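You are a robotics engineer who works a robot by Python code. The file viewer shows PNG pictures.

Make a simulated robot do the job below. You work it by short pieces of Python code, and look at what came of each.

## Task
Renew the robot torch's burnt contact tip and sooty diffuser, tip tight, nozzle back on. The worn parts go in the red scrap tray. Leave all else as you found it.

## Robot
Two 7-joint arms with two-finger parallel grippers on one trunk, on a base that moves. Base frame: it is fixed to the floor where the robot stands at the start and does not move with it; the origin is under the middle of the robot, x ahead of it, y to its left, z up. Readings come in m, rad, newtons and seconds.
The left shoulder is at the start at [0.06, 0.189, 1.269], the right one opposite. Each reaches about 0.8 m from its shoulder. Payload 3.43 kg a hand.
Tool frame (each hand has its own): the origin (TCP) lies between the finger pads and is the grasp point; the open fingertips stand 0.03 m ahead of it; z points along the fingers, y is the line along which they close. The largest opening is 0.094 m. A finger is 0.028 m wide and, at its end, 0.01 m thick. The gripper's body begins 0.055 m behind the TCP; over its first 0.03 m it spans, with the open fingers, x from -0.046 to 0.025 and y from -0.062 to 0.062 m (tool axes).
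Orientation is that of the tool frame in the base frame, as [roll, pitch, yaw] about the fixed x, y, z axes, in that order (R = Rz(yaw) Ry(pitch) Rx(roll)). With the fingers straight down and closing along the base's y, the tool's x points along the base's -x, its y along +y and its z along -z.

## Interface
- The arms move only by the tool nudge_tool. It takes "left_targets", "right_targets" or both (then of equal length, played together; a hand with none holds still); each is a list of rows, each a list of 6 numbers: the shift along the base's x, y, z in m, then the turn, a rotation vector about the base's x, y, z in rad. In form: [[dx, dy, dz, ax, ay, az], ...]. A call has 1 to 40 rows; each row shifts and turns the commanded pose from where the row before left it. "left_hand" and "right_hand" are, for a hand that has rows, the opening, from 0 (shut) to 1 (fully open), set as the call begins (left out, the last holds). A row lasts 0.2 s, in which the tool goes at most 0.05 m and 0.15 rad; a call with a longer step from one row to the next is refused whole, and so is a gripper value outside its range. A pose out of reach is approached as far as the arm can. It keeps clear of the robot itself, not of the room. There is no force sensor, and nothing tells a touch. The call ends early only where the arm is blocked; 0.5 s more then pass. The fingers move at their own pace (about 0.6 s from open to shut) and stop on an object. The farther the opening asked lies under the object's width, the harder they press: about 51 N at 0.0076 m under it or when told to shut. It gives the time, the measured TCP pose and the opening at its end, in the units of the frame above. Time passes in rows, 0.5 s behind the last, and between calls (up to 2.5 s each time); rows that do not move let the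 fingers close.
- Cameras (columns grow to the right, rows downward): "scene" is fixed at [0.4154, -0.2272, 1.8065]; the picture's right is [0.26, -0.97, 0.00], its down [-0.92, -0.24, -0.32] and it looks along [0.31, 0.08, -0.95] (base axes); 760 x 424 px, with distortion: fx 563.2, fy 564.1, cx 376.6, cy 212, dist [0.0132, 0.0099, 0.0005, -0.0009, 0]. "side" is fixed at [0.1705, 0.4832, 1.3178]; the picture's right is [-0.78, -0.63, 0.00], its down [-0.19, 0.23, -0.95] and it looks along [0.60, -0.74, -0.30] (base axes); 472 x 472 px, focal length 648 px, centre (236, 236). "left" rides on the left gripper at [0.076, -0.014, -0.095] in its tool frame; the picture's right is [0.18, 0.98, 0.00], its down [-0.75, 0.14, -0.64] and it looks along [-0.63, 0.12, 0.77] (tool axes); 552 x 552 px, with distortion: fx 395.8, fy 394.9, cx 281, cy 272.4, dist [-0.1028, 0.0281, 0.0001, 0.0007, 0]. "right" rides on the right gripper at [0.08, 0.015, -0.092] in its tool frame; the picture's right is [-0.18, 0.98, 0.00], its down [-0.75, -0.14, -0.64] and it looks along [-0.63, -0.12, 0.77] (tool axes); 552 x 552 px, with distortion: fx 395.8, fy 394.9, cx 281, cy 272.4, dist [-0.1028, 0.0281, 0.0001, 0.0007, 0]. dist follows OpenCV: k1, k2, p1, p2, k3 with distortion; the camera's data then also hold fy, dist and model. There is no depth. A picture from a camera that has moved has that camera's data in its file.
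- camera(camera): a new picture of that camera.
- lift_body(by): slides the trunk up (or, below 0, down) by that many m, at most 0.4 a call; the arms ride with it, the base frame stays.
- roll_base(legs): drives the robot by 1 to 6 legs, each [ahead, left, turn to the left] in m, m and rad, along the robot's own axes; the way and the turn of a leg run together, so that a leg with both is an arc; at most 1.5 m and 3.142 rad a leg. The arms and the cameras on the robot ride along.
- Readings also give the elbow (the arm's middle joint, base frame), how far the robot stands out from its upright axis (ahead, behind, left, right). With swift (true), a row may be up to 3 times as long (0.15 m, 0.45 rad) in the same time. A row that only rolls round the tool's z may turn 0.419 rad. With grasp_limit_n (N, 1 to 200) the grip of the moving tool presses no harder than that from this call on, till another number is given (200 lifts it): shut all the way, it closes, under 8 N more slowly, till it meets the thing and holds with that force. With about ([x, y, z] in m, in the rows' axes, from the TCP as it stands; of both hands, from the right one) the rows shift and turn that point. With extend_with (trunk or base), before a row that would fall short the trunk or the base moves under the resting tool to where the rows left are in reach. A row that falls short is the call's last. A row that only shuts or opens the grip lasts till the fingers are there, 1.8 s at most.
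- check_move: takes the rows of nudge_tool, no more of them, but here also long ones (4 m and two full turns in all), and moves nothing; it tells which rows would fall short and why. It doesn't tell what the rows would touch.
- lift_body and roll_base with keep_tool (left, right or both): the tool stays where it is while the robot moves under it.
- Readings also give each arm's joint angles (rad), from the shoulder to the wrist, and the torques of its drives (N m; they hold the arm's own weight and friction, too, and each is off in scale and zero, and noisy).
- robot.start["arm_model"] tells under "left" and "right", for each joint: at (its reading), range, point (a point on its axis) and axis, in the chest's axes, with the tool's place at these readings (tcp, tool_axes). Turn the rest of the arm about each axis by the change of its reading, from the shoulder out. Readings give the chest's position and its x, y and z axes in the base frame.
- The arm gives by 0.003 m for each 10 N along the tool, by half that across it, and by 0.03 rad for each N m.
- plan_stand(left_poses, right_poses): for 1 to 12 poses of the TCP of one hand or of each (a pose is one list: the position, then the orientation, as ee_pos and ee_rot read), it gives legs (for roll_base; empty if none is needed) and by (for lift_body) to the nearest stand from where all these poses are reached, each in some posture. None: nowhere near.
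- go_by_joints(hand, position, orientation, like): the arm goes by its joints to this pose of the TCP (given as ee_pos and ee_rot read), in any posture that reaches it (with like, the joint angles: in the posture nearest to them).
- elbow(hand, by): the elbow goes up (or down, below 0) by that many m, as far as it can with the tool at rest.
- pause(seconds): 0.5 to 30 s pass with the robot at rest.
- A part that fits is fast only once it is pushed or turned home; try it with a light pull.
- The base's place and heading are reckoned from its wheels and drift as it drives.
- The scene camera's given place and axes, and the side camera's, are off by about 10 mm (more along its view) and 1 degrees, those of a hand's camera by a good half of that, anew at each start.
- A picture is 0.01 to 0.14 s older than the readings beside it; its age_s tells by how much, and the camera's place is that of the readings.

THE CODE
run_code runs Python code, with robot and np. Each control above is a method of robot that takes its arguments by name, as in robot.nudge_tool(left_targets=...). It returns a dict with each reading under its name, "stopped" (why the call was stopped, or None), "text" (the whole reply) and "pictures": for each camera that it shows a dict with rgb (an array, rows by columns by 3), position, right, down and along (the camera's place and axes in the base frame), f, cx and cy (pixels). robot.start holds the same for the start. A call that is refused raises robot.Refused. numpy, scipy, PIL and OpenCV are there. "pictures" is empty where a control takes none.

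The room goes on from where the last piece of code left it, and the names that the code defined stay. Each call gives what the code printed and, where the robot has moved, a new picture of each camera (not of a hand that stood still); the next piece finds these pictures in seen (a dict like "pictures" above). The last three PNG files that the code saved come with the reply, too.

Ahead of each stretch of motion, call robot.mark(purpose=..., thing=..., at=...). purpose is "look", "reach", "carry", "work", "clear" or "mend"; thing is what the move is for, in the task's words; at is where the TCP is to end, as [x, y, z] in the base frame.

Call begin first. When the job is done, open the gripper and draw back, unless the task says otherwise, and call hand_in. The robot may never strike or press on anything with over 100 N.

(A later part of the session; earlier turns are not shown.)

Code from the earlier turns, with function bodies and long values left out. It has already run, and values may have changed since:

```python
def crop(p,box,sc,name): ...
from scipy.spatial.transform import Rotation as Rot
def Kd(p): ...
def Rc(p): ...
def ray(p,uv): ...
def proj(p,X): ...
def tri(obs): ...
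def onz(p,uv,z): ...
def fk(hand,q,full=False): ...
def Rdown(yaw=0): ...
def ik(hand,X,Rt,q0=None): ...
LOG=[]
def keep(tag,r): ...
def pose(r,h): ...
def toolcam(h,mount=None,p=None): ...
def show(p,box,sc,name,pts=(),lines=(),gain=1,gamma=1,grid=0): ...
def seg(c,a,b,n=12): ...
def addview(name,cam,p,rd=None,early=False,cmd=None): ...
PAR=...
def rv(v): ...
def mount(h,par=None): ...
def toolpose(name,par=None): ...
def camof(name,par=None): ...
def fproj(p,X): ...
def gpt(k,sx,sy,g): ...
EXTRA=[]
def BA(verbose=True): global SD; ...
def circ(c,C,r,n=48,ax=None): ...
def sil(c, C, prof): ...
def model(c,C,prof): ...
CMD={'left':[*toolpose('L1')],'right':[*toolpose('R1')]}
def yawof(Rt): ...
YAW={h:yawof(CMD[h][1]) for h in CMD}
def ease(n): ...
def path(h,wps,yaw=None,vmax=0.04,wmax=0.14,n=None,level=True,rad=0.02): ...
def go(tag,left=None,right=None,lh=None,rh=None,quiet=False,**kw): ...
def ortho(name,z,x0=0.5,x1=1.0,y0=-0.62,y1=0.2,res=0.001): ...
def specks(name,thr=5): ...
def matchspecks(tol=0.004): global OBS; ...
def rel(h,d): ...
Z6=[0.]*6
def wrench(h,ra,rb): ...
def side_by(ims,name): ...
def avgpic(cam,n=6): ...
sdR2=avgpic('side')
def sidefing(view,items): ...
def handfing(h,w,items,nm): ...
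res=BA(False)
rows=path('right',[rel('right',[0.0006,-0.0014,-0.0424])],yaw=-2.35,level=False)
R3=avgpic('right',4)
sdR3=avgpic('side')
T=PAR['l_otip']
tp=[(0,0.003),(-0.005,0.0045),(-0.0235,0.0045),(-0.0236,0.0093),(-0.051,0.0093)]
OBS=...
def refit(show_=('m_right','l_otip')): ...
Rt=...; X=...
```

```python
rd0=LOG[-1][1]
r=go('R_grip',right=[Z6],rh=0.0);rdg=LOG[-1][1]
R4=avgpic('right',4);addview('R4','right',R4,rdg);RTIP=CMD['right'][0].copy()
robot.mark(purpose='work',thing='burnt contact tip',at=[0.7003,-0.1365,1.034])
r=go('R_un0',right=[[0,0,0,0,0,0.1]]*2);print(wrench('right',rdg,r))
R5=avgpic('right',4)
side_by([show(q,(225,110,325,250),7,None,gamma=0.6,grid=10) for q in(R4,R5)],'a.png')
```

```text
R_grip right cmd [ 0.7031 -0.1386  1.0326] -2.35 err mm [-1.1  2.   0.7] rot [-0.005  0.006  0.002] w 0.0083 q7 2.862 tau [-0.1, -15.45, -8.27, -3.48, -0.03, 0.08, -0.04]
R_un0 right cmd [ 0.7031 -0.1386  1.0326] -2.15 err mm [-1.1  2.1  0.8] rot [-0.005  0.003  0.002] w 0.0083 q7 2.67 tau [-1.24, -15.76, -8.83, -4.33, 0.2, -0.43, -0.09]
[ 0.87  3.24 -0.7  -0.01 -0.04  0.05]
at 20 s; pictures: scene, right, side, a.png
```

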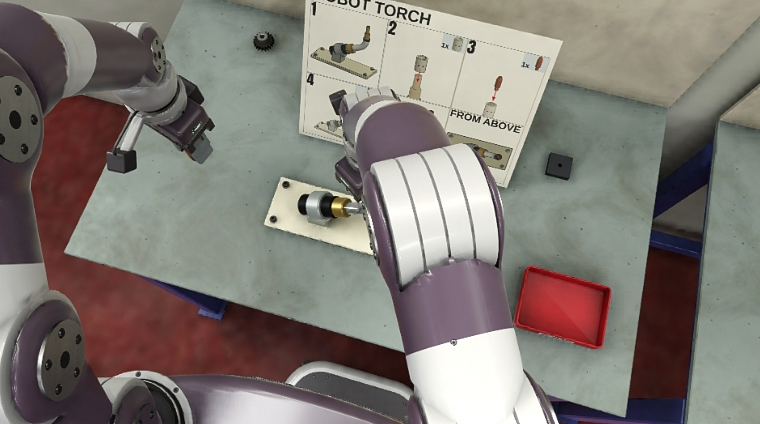

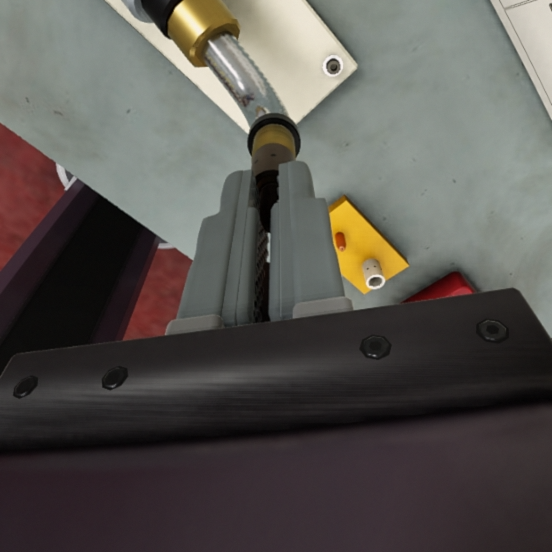

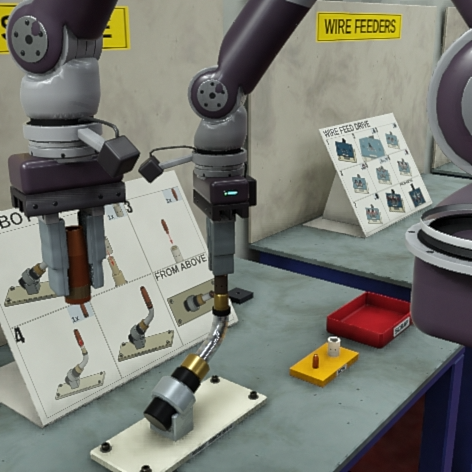

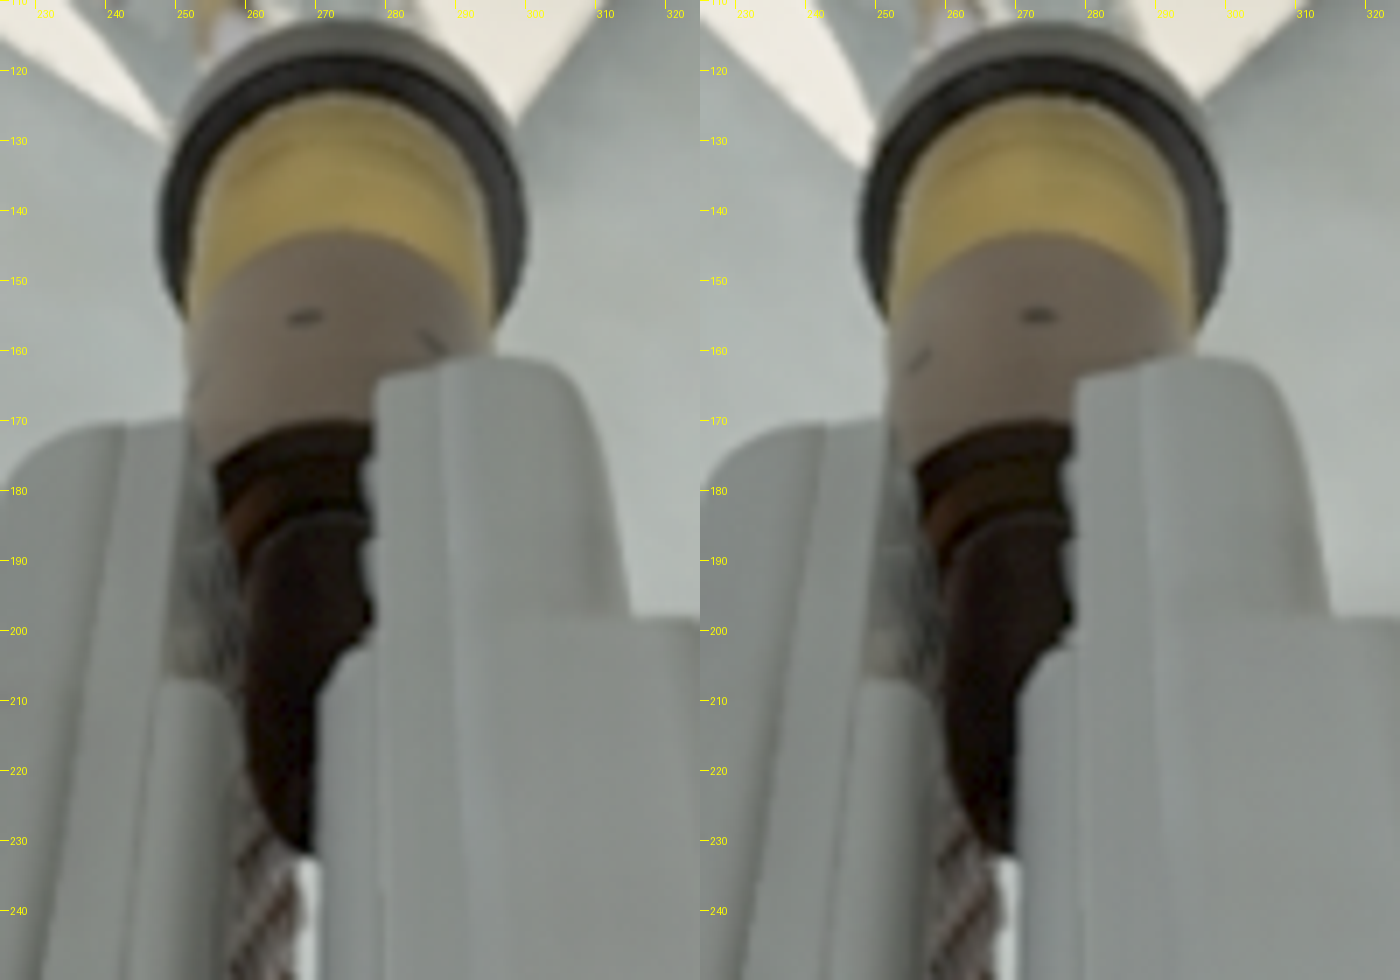

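```python
R0r=Rot.from_euler('xyz',[0,0,0]).as_matrix()
zt=np.array([-0.0037,0.0021,-1.]);fix=rv([0,0,YAW['right']])@np.cross([0,0,-1.],zt)
print(fix)
def turn(a,step=0.38):
    n=1
    while np.diff(ease(n)).max()*abs(a)>step:n+=1
    return [[0,0,0,0,0,a*d] for d in np.diff(ease(n))]
rows=[[0,0,0.001,fix[0],fix[1],0.1]]+turn(2.7)
r=go('R_un1',right=rows);print(wrench('right',rdg,r))
CMD['right'][1]=Rdown(YAW['right'])
R6=avgpic('right',4);addview('R6','right',R6,LOG[-1][1]);sd6=avgpic('side')
side_by([show(q,(225,110,325,250),7,None,gamma=0.5,grid=10) for q in(R4,R6)],'a.png')
side_by([show(q,(195,235,250,320),10,None,gamma=0.7,grid=10) for q in(sdR2,sd6)],'b.png')
```

```text
[ 0.0019 -0.0038  0.    ]
R_un1 right cmd [ 0.7031 -0.1386  1.0336] 0.65 err mm [-2.5  2.4 -0.8] rot [ 0.001 -0.004  0.006] w 0.0083 q7 -0.138 tau [-1.27, -16.66, -9.84, -4.5, 0.31, 0.18, 0.0]
[ 0.17  3.16  3.53 -0.23  0.37 -0.04]
at 23 s; pictures: scene, right, side, a.png, b.png
```

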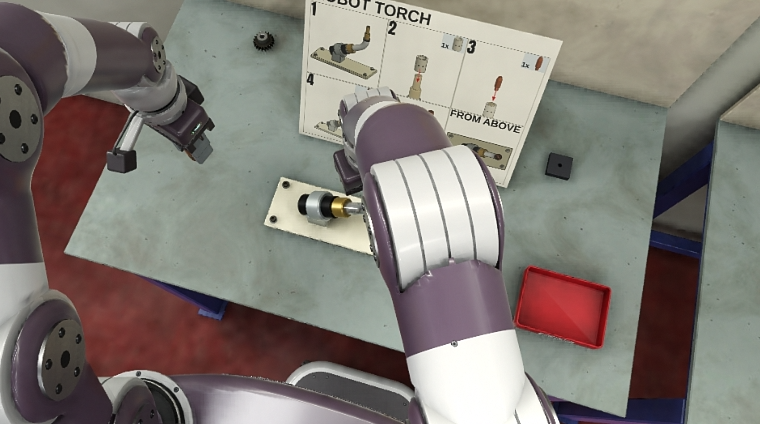

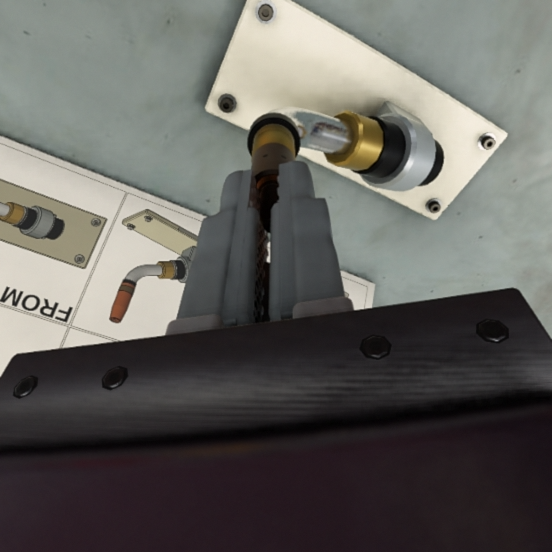

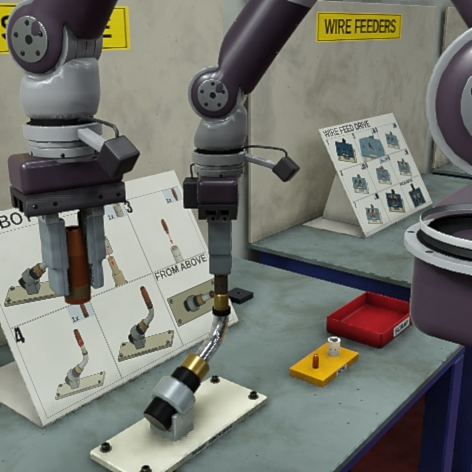

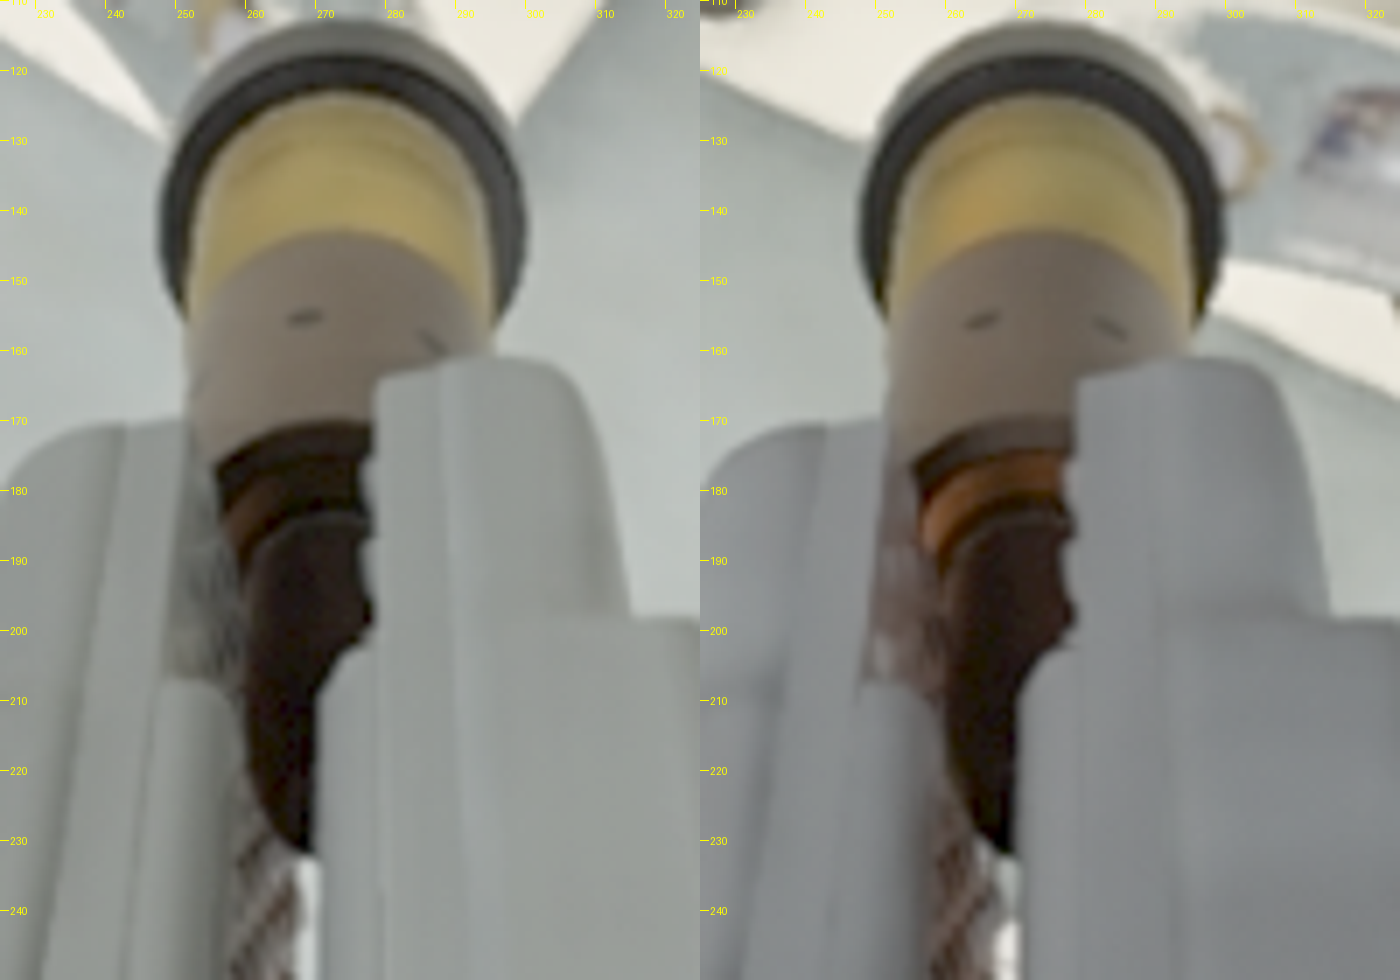

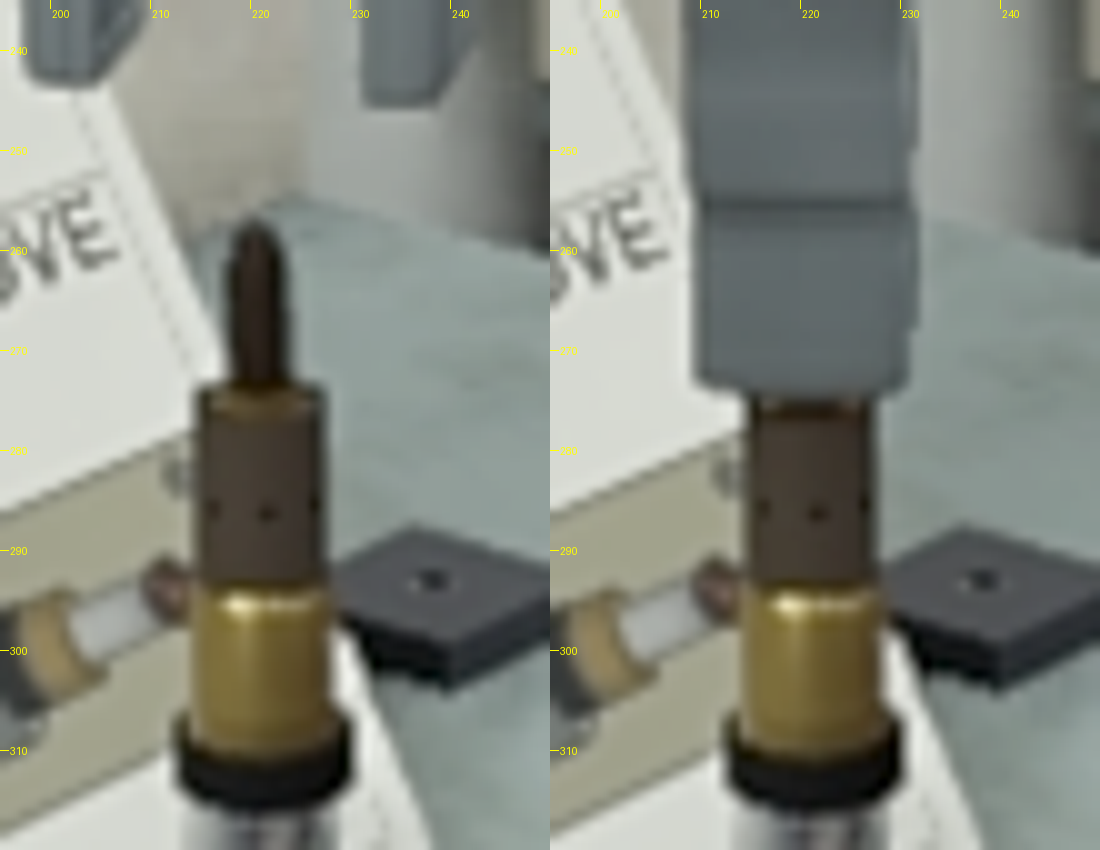

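```python
def vprof(p,u0,u1,v0,v1): return p['rgb'][v0:v1,u0:u1].astype(float).mean((1,2))
def vedge(p,u,v,hw=3,uw=3,ch=None):
    a=p['rgb'][v-hw:v+hw+1,u-uw:u+uw+1].astype(float);a=a.mean(2) if ch is None else a@ch
    g=np.diff(a.mean(1));g=g*np.sign(g.sum());g=np.clip(g-0.25*g.max(),0,None)
    return round(float((g*(np.arange(len(g))+v-hw+1)).sum()/g.sum()),2)
for n,p in(('R3',R3),('R4',R4),('R5',R5),('R6',R6)):
    print(n,vedge(p,273,118,2),vedge(p,273,123),vedge(p,273,143,ch=np.array([1,1,-2.])),vedge(p,272,170),vprof(p,268,276,178,190).round(0))
```

```text
R3 118.41 124.64 143.92 170.95 [ 8.  8.  8.  7.  4.  5. 16. 17. 10. 10. 11. 12.]
R4 117.48 123.53 142.81 169.8 [3. 3. 3. 1. 1. 5. 6. 4. 4. 3. 4. 4.]
R5 117.64 123.82 143.15 169.86 [5. 5. 5. 3. 3. 6. 8. 5. 4. 4. 5. 5.]
R6 117.53 123.73 142.68 169.35 [12. 11.  6.  4.  4.  7.  7.  5.  5.  5.  5.  5.]
at 23 s; pictures: none, as the robot has not moved
```

```python
rows=[[0,0,0.001,0,0,0.12]]+turn(2.5)+[[0,0,0.001,0,0,0.08]]
r=go('R_un2',right=rows);print(wrench('right',rdg,r))
R7=avgpic('right',4);addview('R7','right',R7,LOG[-1][1]);sd7=avgpic('side');p=R7
print(vedge(p,273,117,2),vedge(p,273,123),vedge(p,273,142,ch=np.array([1,1,-2.])),vedge(p,272,169),vprof(p,268,276,178,190).round(0))
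side_by([show(q,(225,110,325,250),7,None,gamma=0.5,grid=10) for q in(R4,R7)],'a.png')
side_by([show(q,(195,235,250,320),10,None,gamma=0.7,grid=10) for q in(sd6,sd7)],'b.png')
```

```text
R_un2 right cmd [ 0.7031 -0.1386  1.0356] 3.35 err mm [-3.9 -0.3 -1.5] rot [-0.003  0.002  0.001] w 0.0083 q7 -2.831 tau [-0.43, -18.88, -11.5, -6.27, -0.11, -0.8, 0.03]
[ 3.54  2.77  5.22 -0.3  -0.14 -0.06]
116.66 122.79 141.99 168.65 [ 4.  3.  3.  2.  3. 10. 11.  6.  5.  5.  5.  5.]
at 26 s; pictures: scene, right, side, a.png, b.png
```

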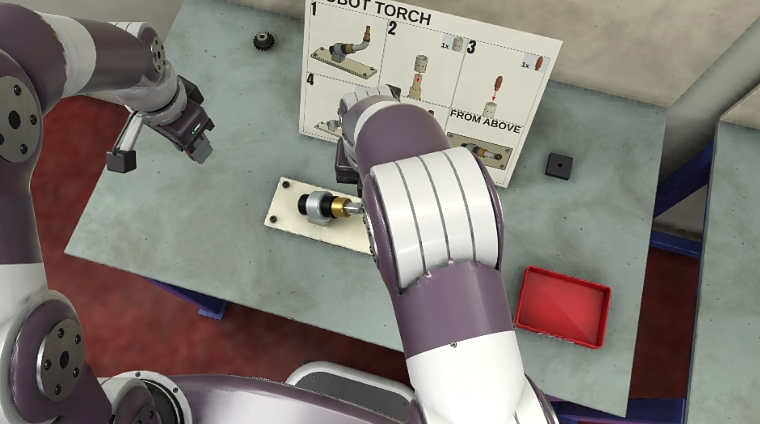

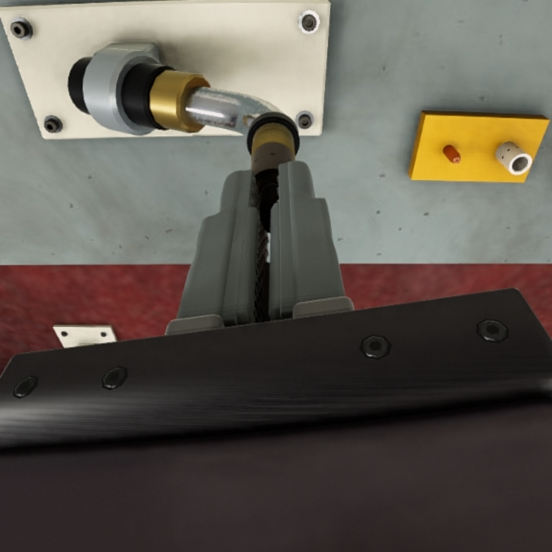

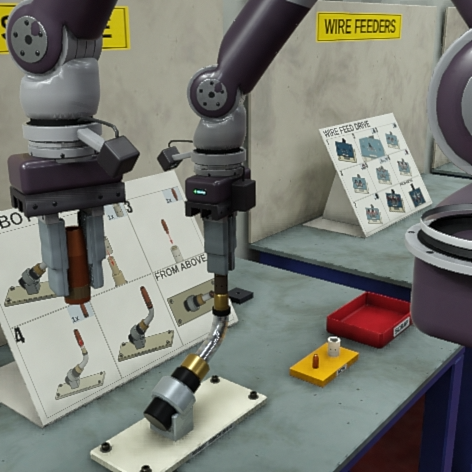

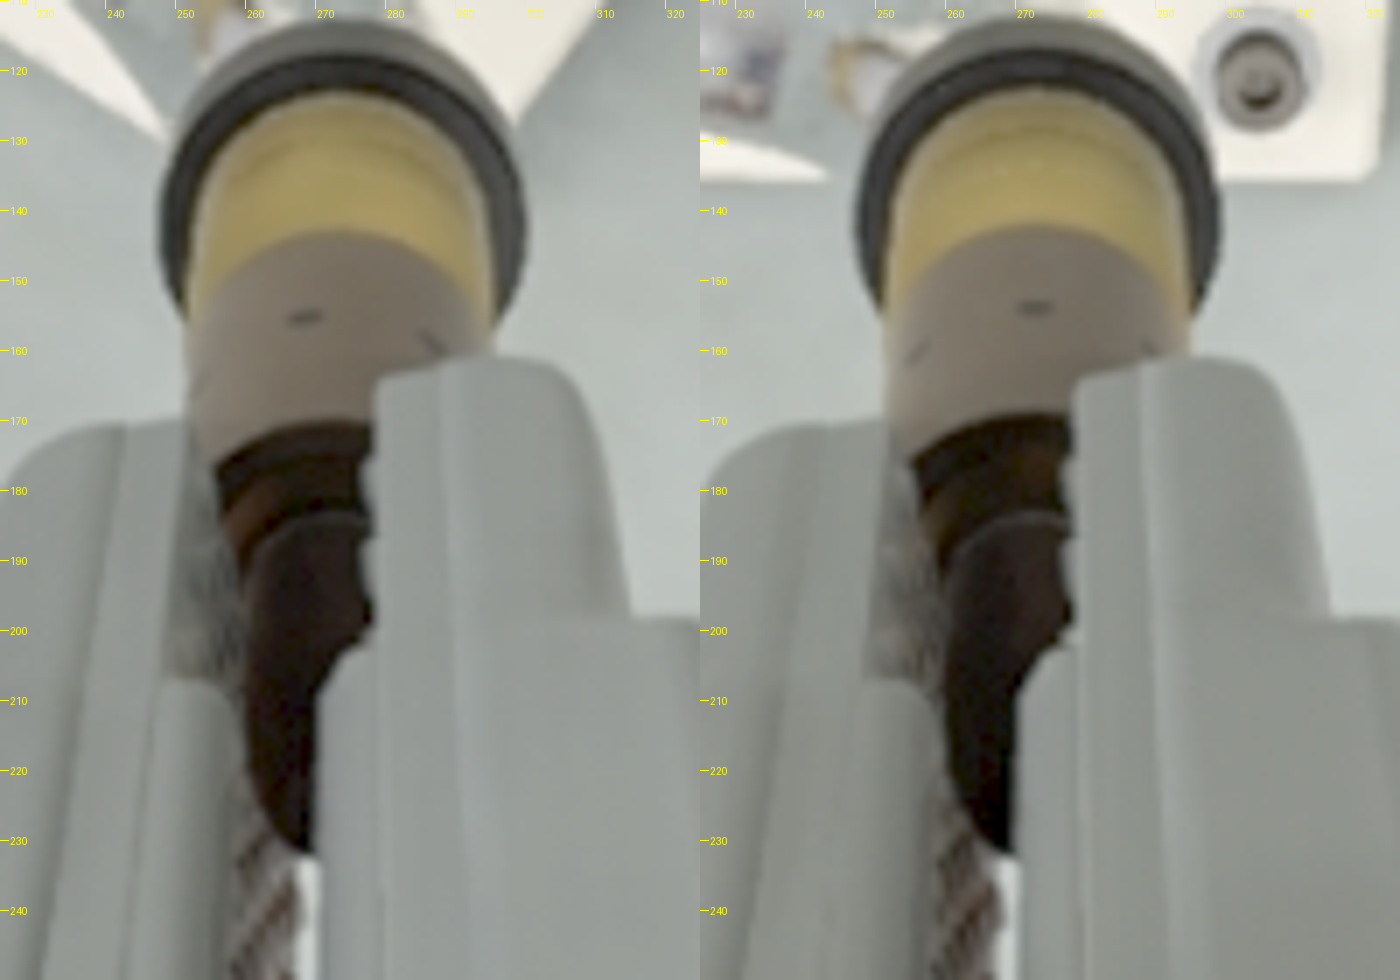

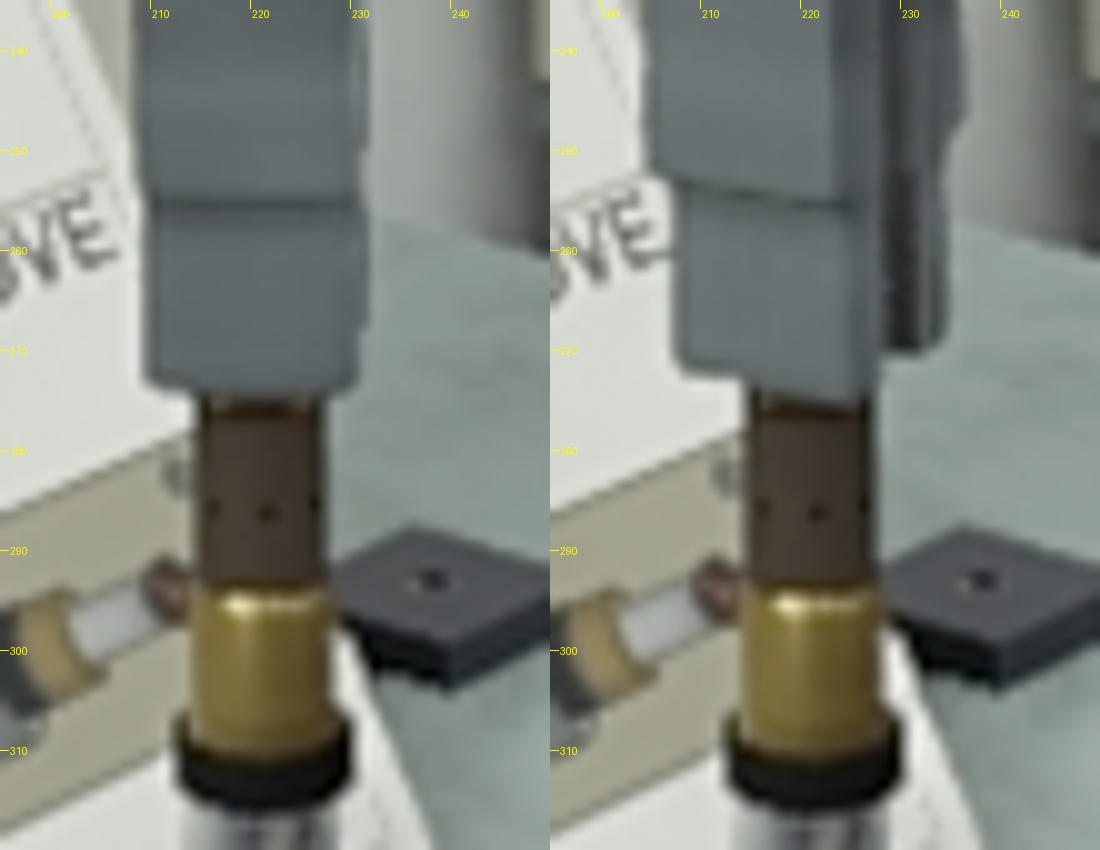

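```python
rows=[[0,0,-0.002,0,0,0]]+turn(-5.7,0.41)
r=go('R_back1',right=rows,rh=0.18)
R8=avgpic('right',4);addview('R8','right',R8,LOG[-1][1]);rdb=LOG[-1][1]
def tipoff(uv,z):
    c=toolcam('right',mount('right'));return onz(c,uv,z)
side_by([show(q,(235,110,315,250),7,None,gamma=0.5,grid=10) for q in(R3,R8)],'a.png')
for n,p in(('R3',R3),('R8',R8)):
    print(n,vedge(p,273,118,2),vedge(p,273,124),vedge(p,273,143,ch=np.array([1,1,-2.])),vedge(p,272,170),vedge(p,272,234,4))
```

```text
R_back1 right cmd [ 0.7031 -0.1386  1.0336] -2.35 err mm [-3.7 -0.7  0.5] rot [-0.001  0.002 -0.004] w 0.0173 q7 2.871 tau [-0.24, -15.04, -9.02, -3.98, -0.06, 0.01, -0.07]
R3 118.41 124.64 143.92 170.95 234.36
R8 117.0 123.2 141.94 168.39 232.33
at 30 s; pictures: scene, right, side, a.png
```

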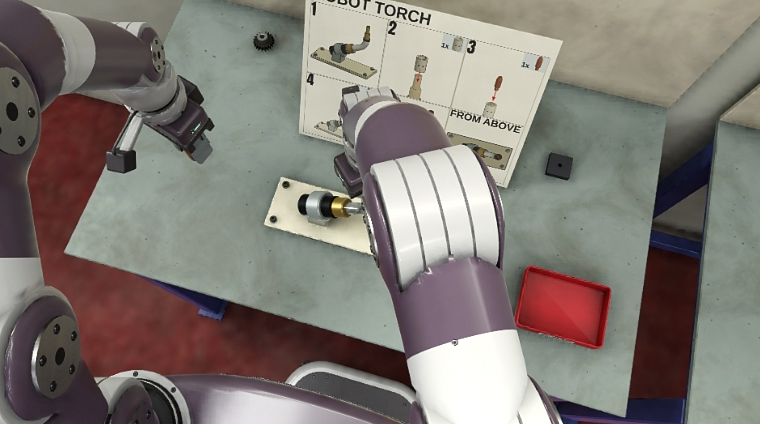

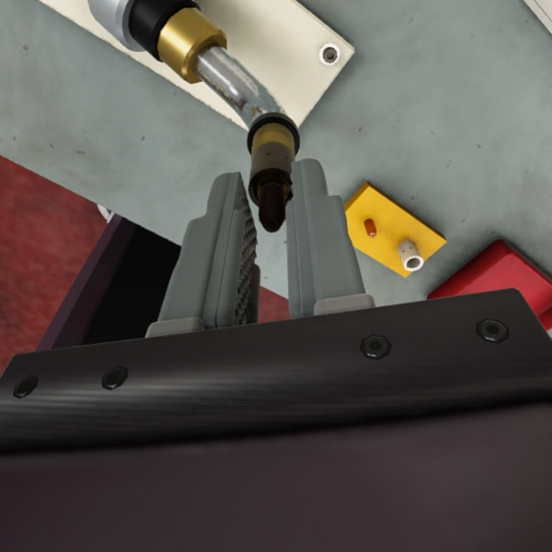

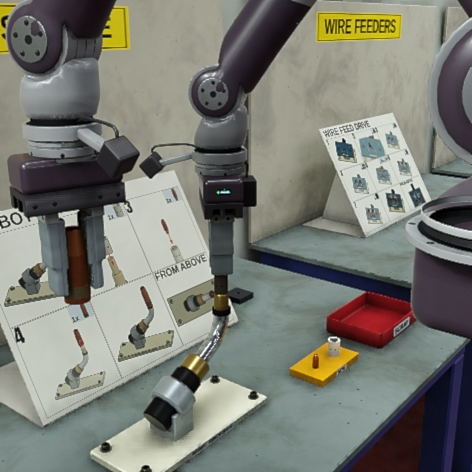

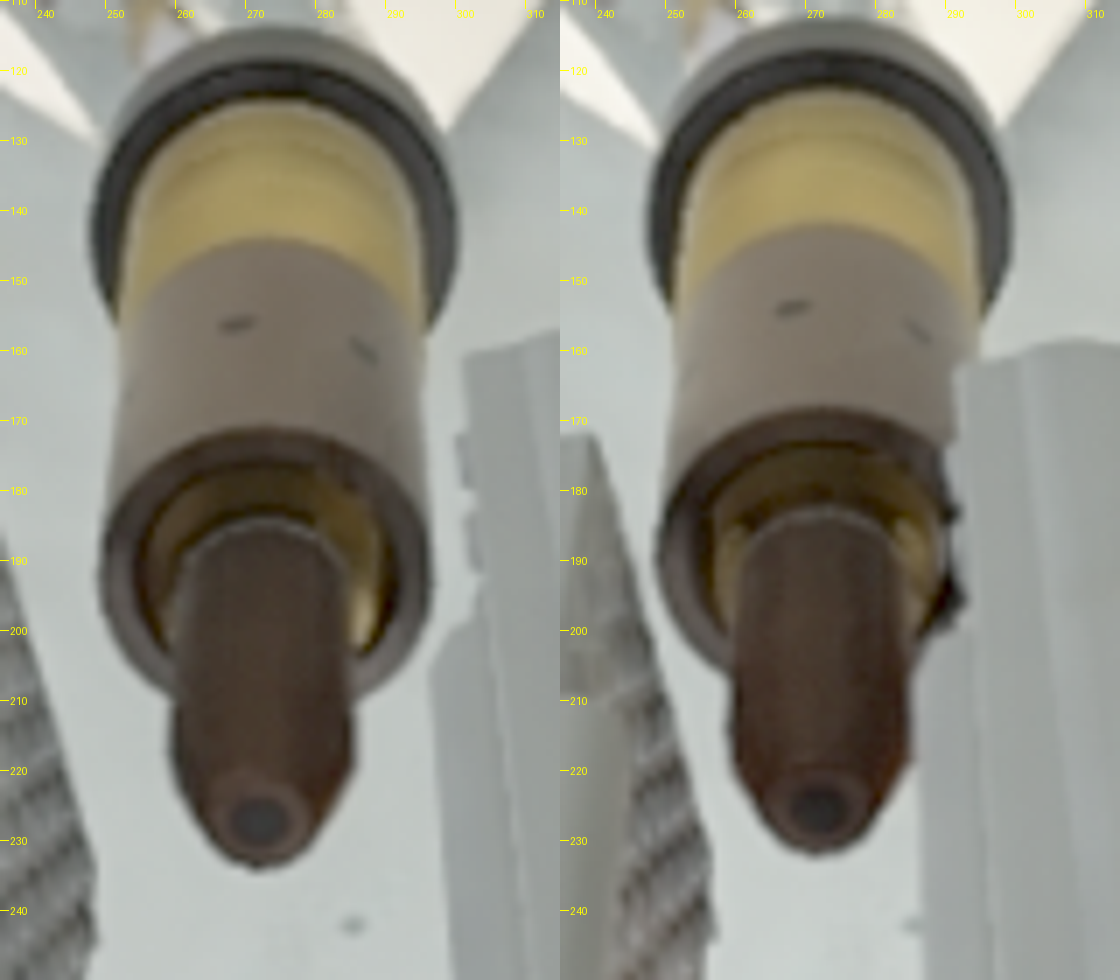

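```python
def edges(p,v0=(117,123,142,169)):
    return vedge(p,273,v0[0],2),vedge(p,273,v0[1]),vedge(p,273,v0[2],ch=np.array([1,1,-2.])),vedge(p,272,v0[3])
def unstroke(tag):
    go(tag+'g',right=[Z6],rh=0.0,quiet=True);rdg=LOG[-1][1]
    r=go(tag,right=[[0,0,0.001,0,0,0.12]]+turn(5.5,0.41)+[[0,0,0.002,0,0,0.08]]);print(wrench('right',rdg,r),r['chest position'])
    p=avgpic('right',4);addview(tag,'right',p,LOG[-1][1]);return p
R9=unstroke('R_un3');print(edges(R9,(116,122,141,167)))
side_by([show(q,(225,105,325,250),7,None,gamma=0.5,grid=10) for q in(R7,R9)],'a.png')
```

```text
R_un3 right cmd [ 0.7031 -0.1386  1.0366] 3.35 err mm [-2.3  0.6 -0.7] rot [-0.003  0.003  0.002] w 0.0081 q7 -2.834 tau [0.24, -16.16, -9.55, -4.97, -0.39, -0.41, -0.04]
[ 0.03  0.11  1.83 -0.37 -0.51 -0.01] [0.2476, -0.1709, 1.2761]
(115.0, 120.72, 139.54, 165.23)
at 35 s; pictures: scene, right, side, a.png
```

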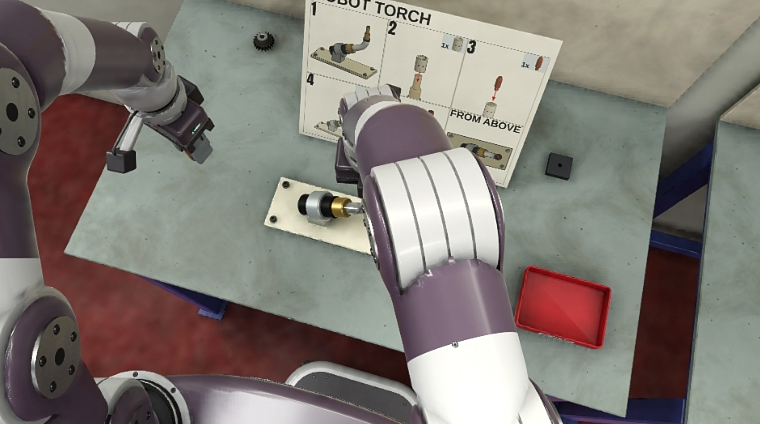

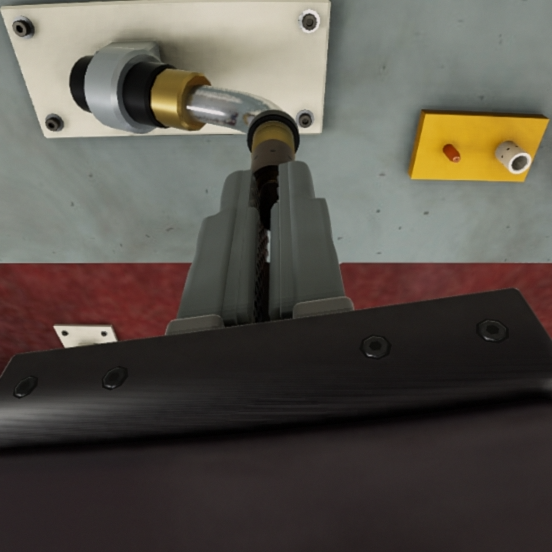

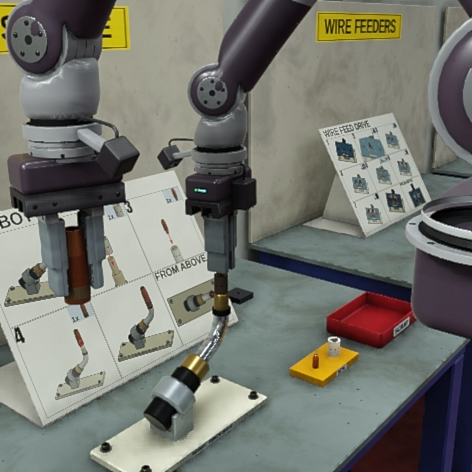

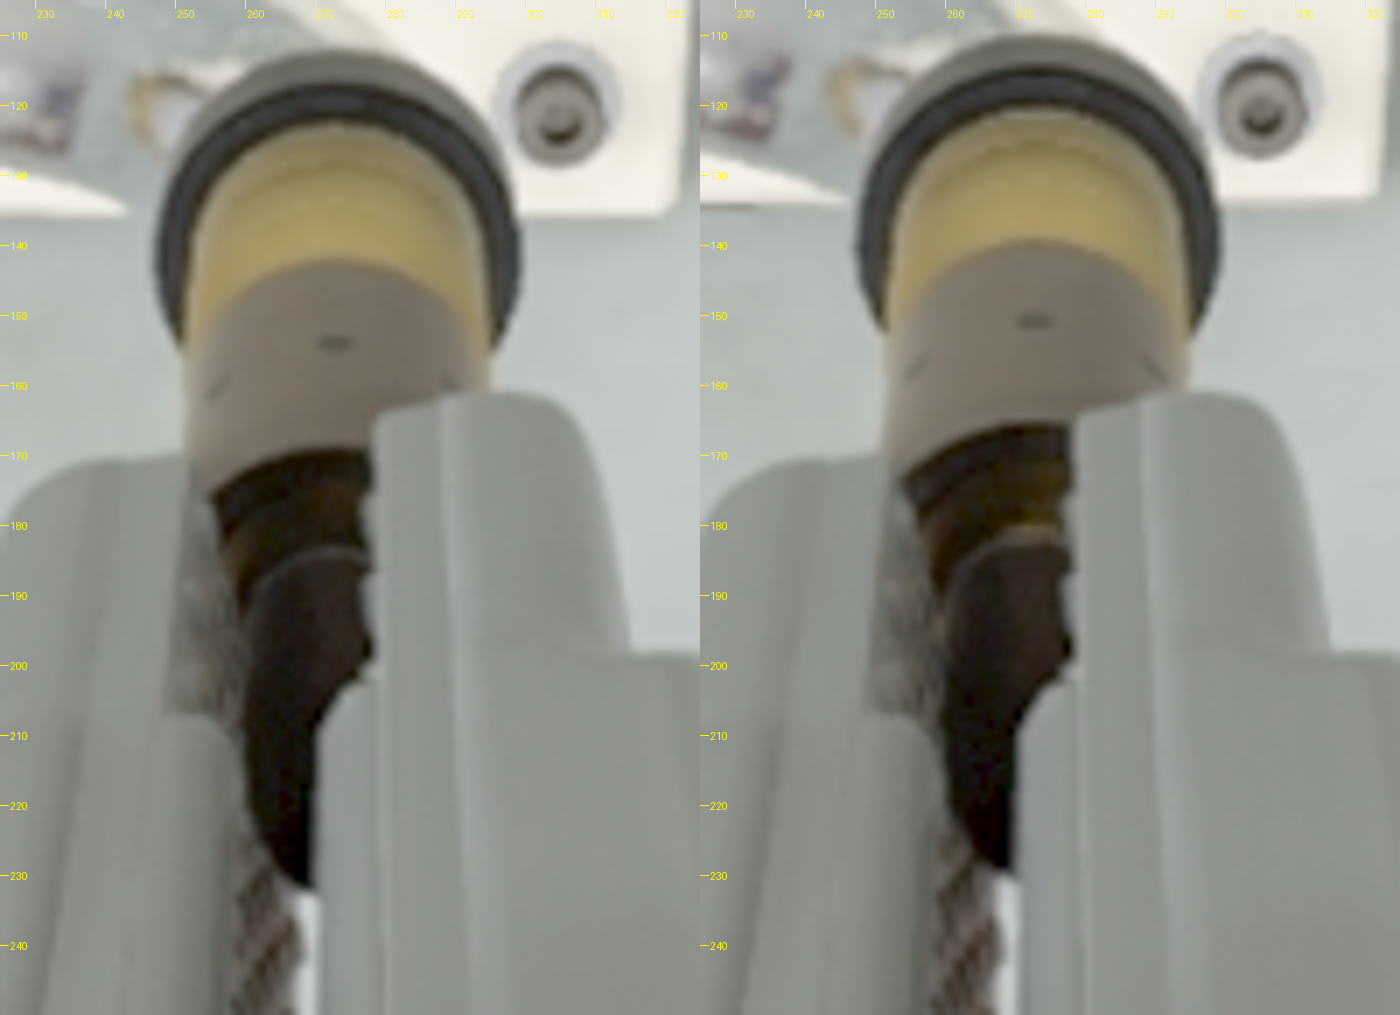

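```python
rda=LOG[-1][1]
r=go('R_test',right=[[0,0,0.0015,0,0,0]]*2);print(wrench('right',rda,r))
R10=avgpic('right',4);addview('R10','right',R10,LOG[-1][1])
side_by([show(q,(225,105,325,250),7,None,gamma=0.5,grid=10) for q in(R9,R10)],'a.png')
```

```text
R_test right cmd [ 0.7031 -0.1386  1.0396] 3.35 err mm [-2.4  0.7 -3.7] rot [-0.003  0.003  0.002] w 0.0081 q7 -2.833 tau [-0.72, -20.41, -12.52, -6.46, 0.03, -0.47, -0.03]
[-2.    1.51  9.02  0.3  -0.12 -0.01]
at 35 s; pictures: scene, side, a.png
```

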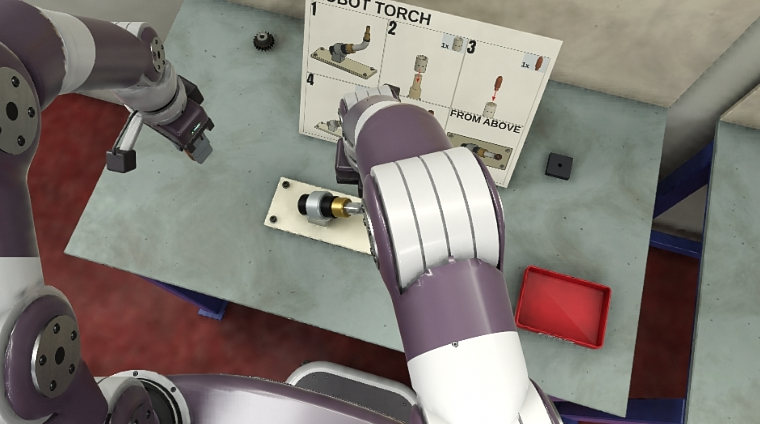

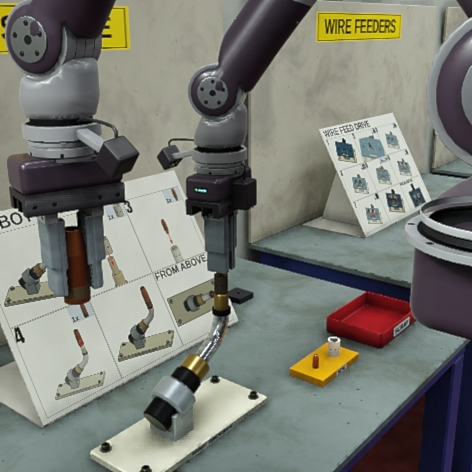

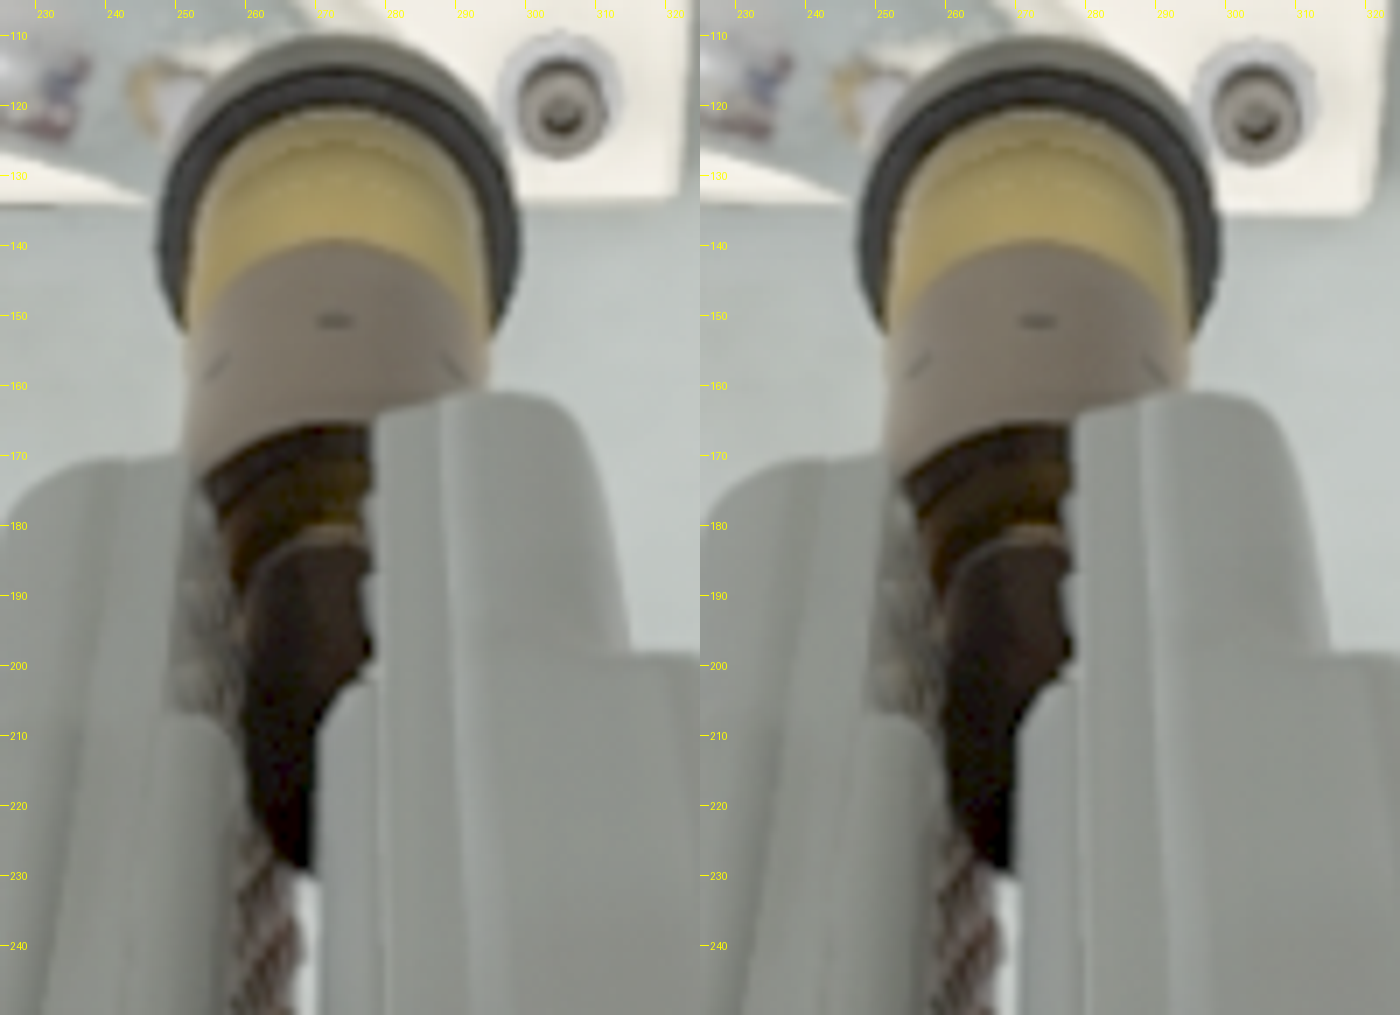

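```python
r=go('R_back2',right=[[0,0,-0.0052,0,0,0]]+turn(-5.7,0.41),rh=0.18)
R11=avgpic('right',4);addview('R11','right',R11,LOG[-1][1]);print(edges(R11,(116,122,141,167)),vedge(R11,272,232,4))
side_by([show(q,(235,110,315,250),7,None,gamma=0.5,grid=10) for q in(R8,R11)],'b.png')
go('R_g3',right=[Z6],rh=0.0,quiet=True);rdg=LOG[-1][1]
r=go('R_un4',right=[[0,0,0.001,0,0,0.12]]+turn(5.5,0.41)+[[0,0,0.0035,0,0,0.08]]);print(wrench('right',rdg,r),r['chest position'])
R12=avgpic('right',4);addview('R12','right',R12,LOG[-1][1])
side_by([show(q,(225,105,325,250),7,None,gamma=0.5,grid=10) for q in(R10,R12)],'a.png')
```

```text
R_back2 right cmd [ 0.7031 -0.1386  1.0344] -2.35 err mm [-2.3  0.9  1.3] rot [ 0.002  0.002 -0.007] w 0.017 q7 2.868 tau [-0.23, -14.44, -9.03, -4.25, -0.08, 0.05, -0.06]
(116.36, 122.53, 141.04, 167.03) 232.43
R_un4 right cmd [ 0.7031 -0.1386  1.0389] 3.35 err mm [-2.1  2.5 -1.9] rot [-0.004  0.004  0.005] w 0.0083 q7 -2.838 tau [0.5, -17.91, -10.68, -5.26, -0.24, -0.35, -0.02]
[ 2.93 -2.05  4.78  0.13 -0.1  -0.  ] [0.2474, -0.1722, 1.2766]
at 44 s; pictures: scene, side, b.png, a.png
```

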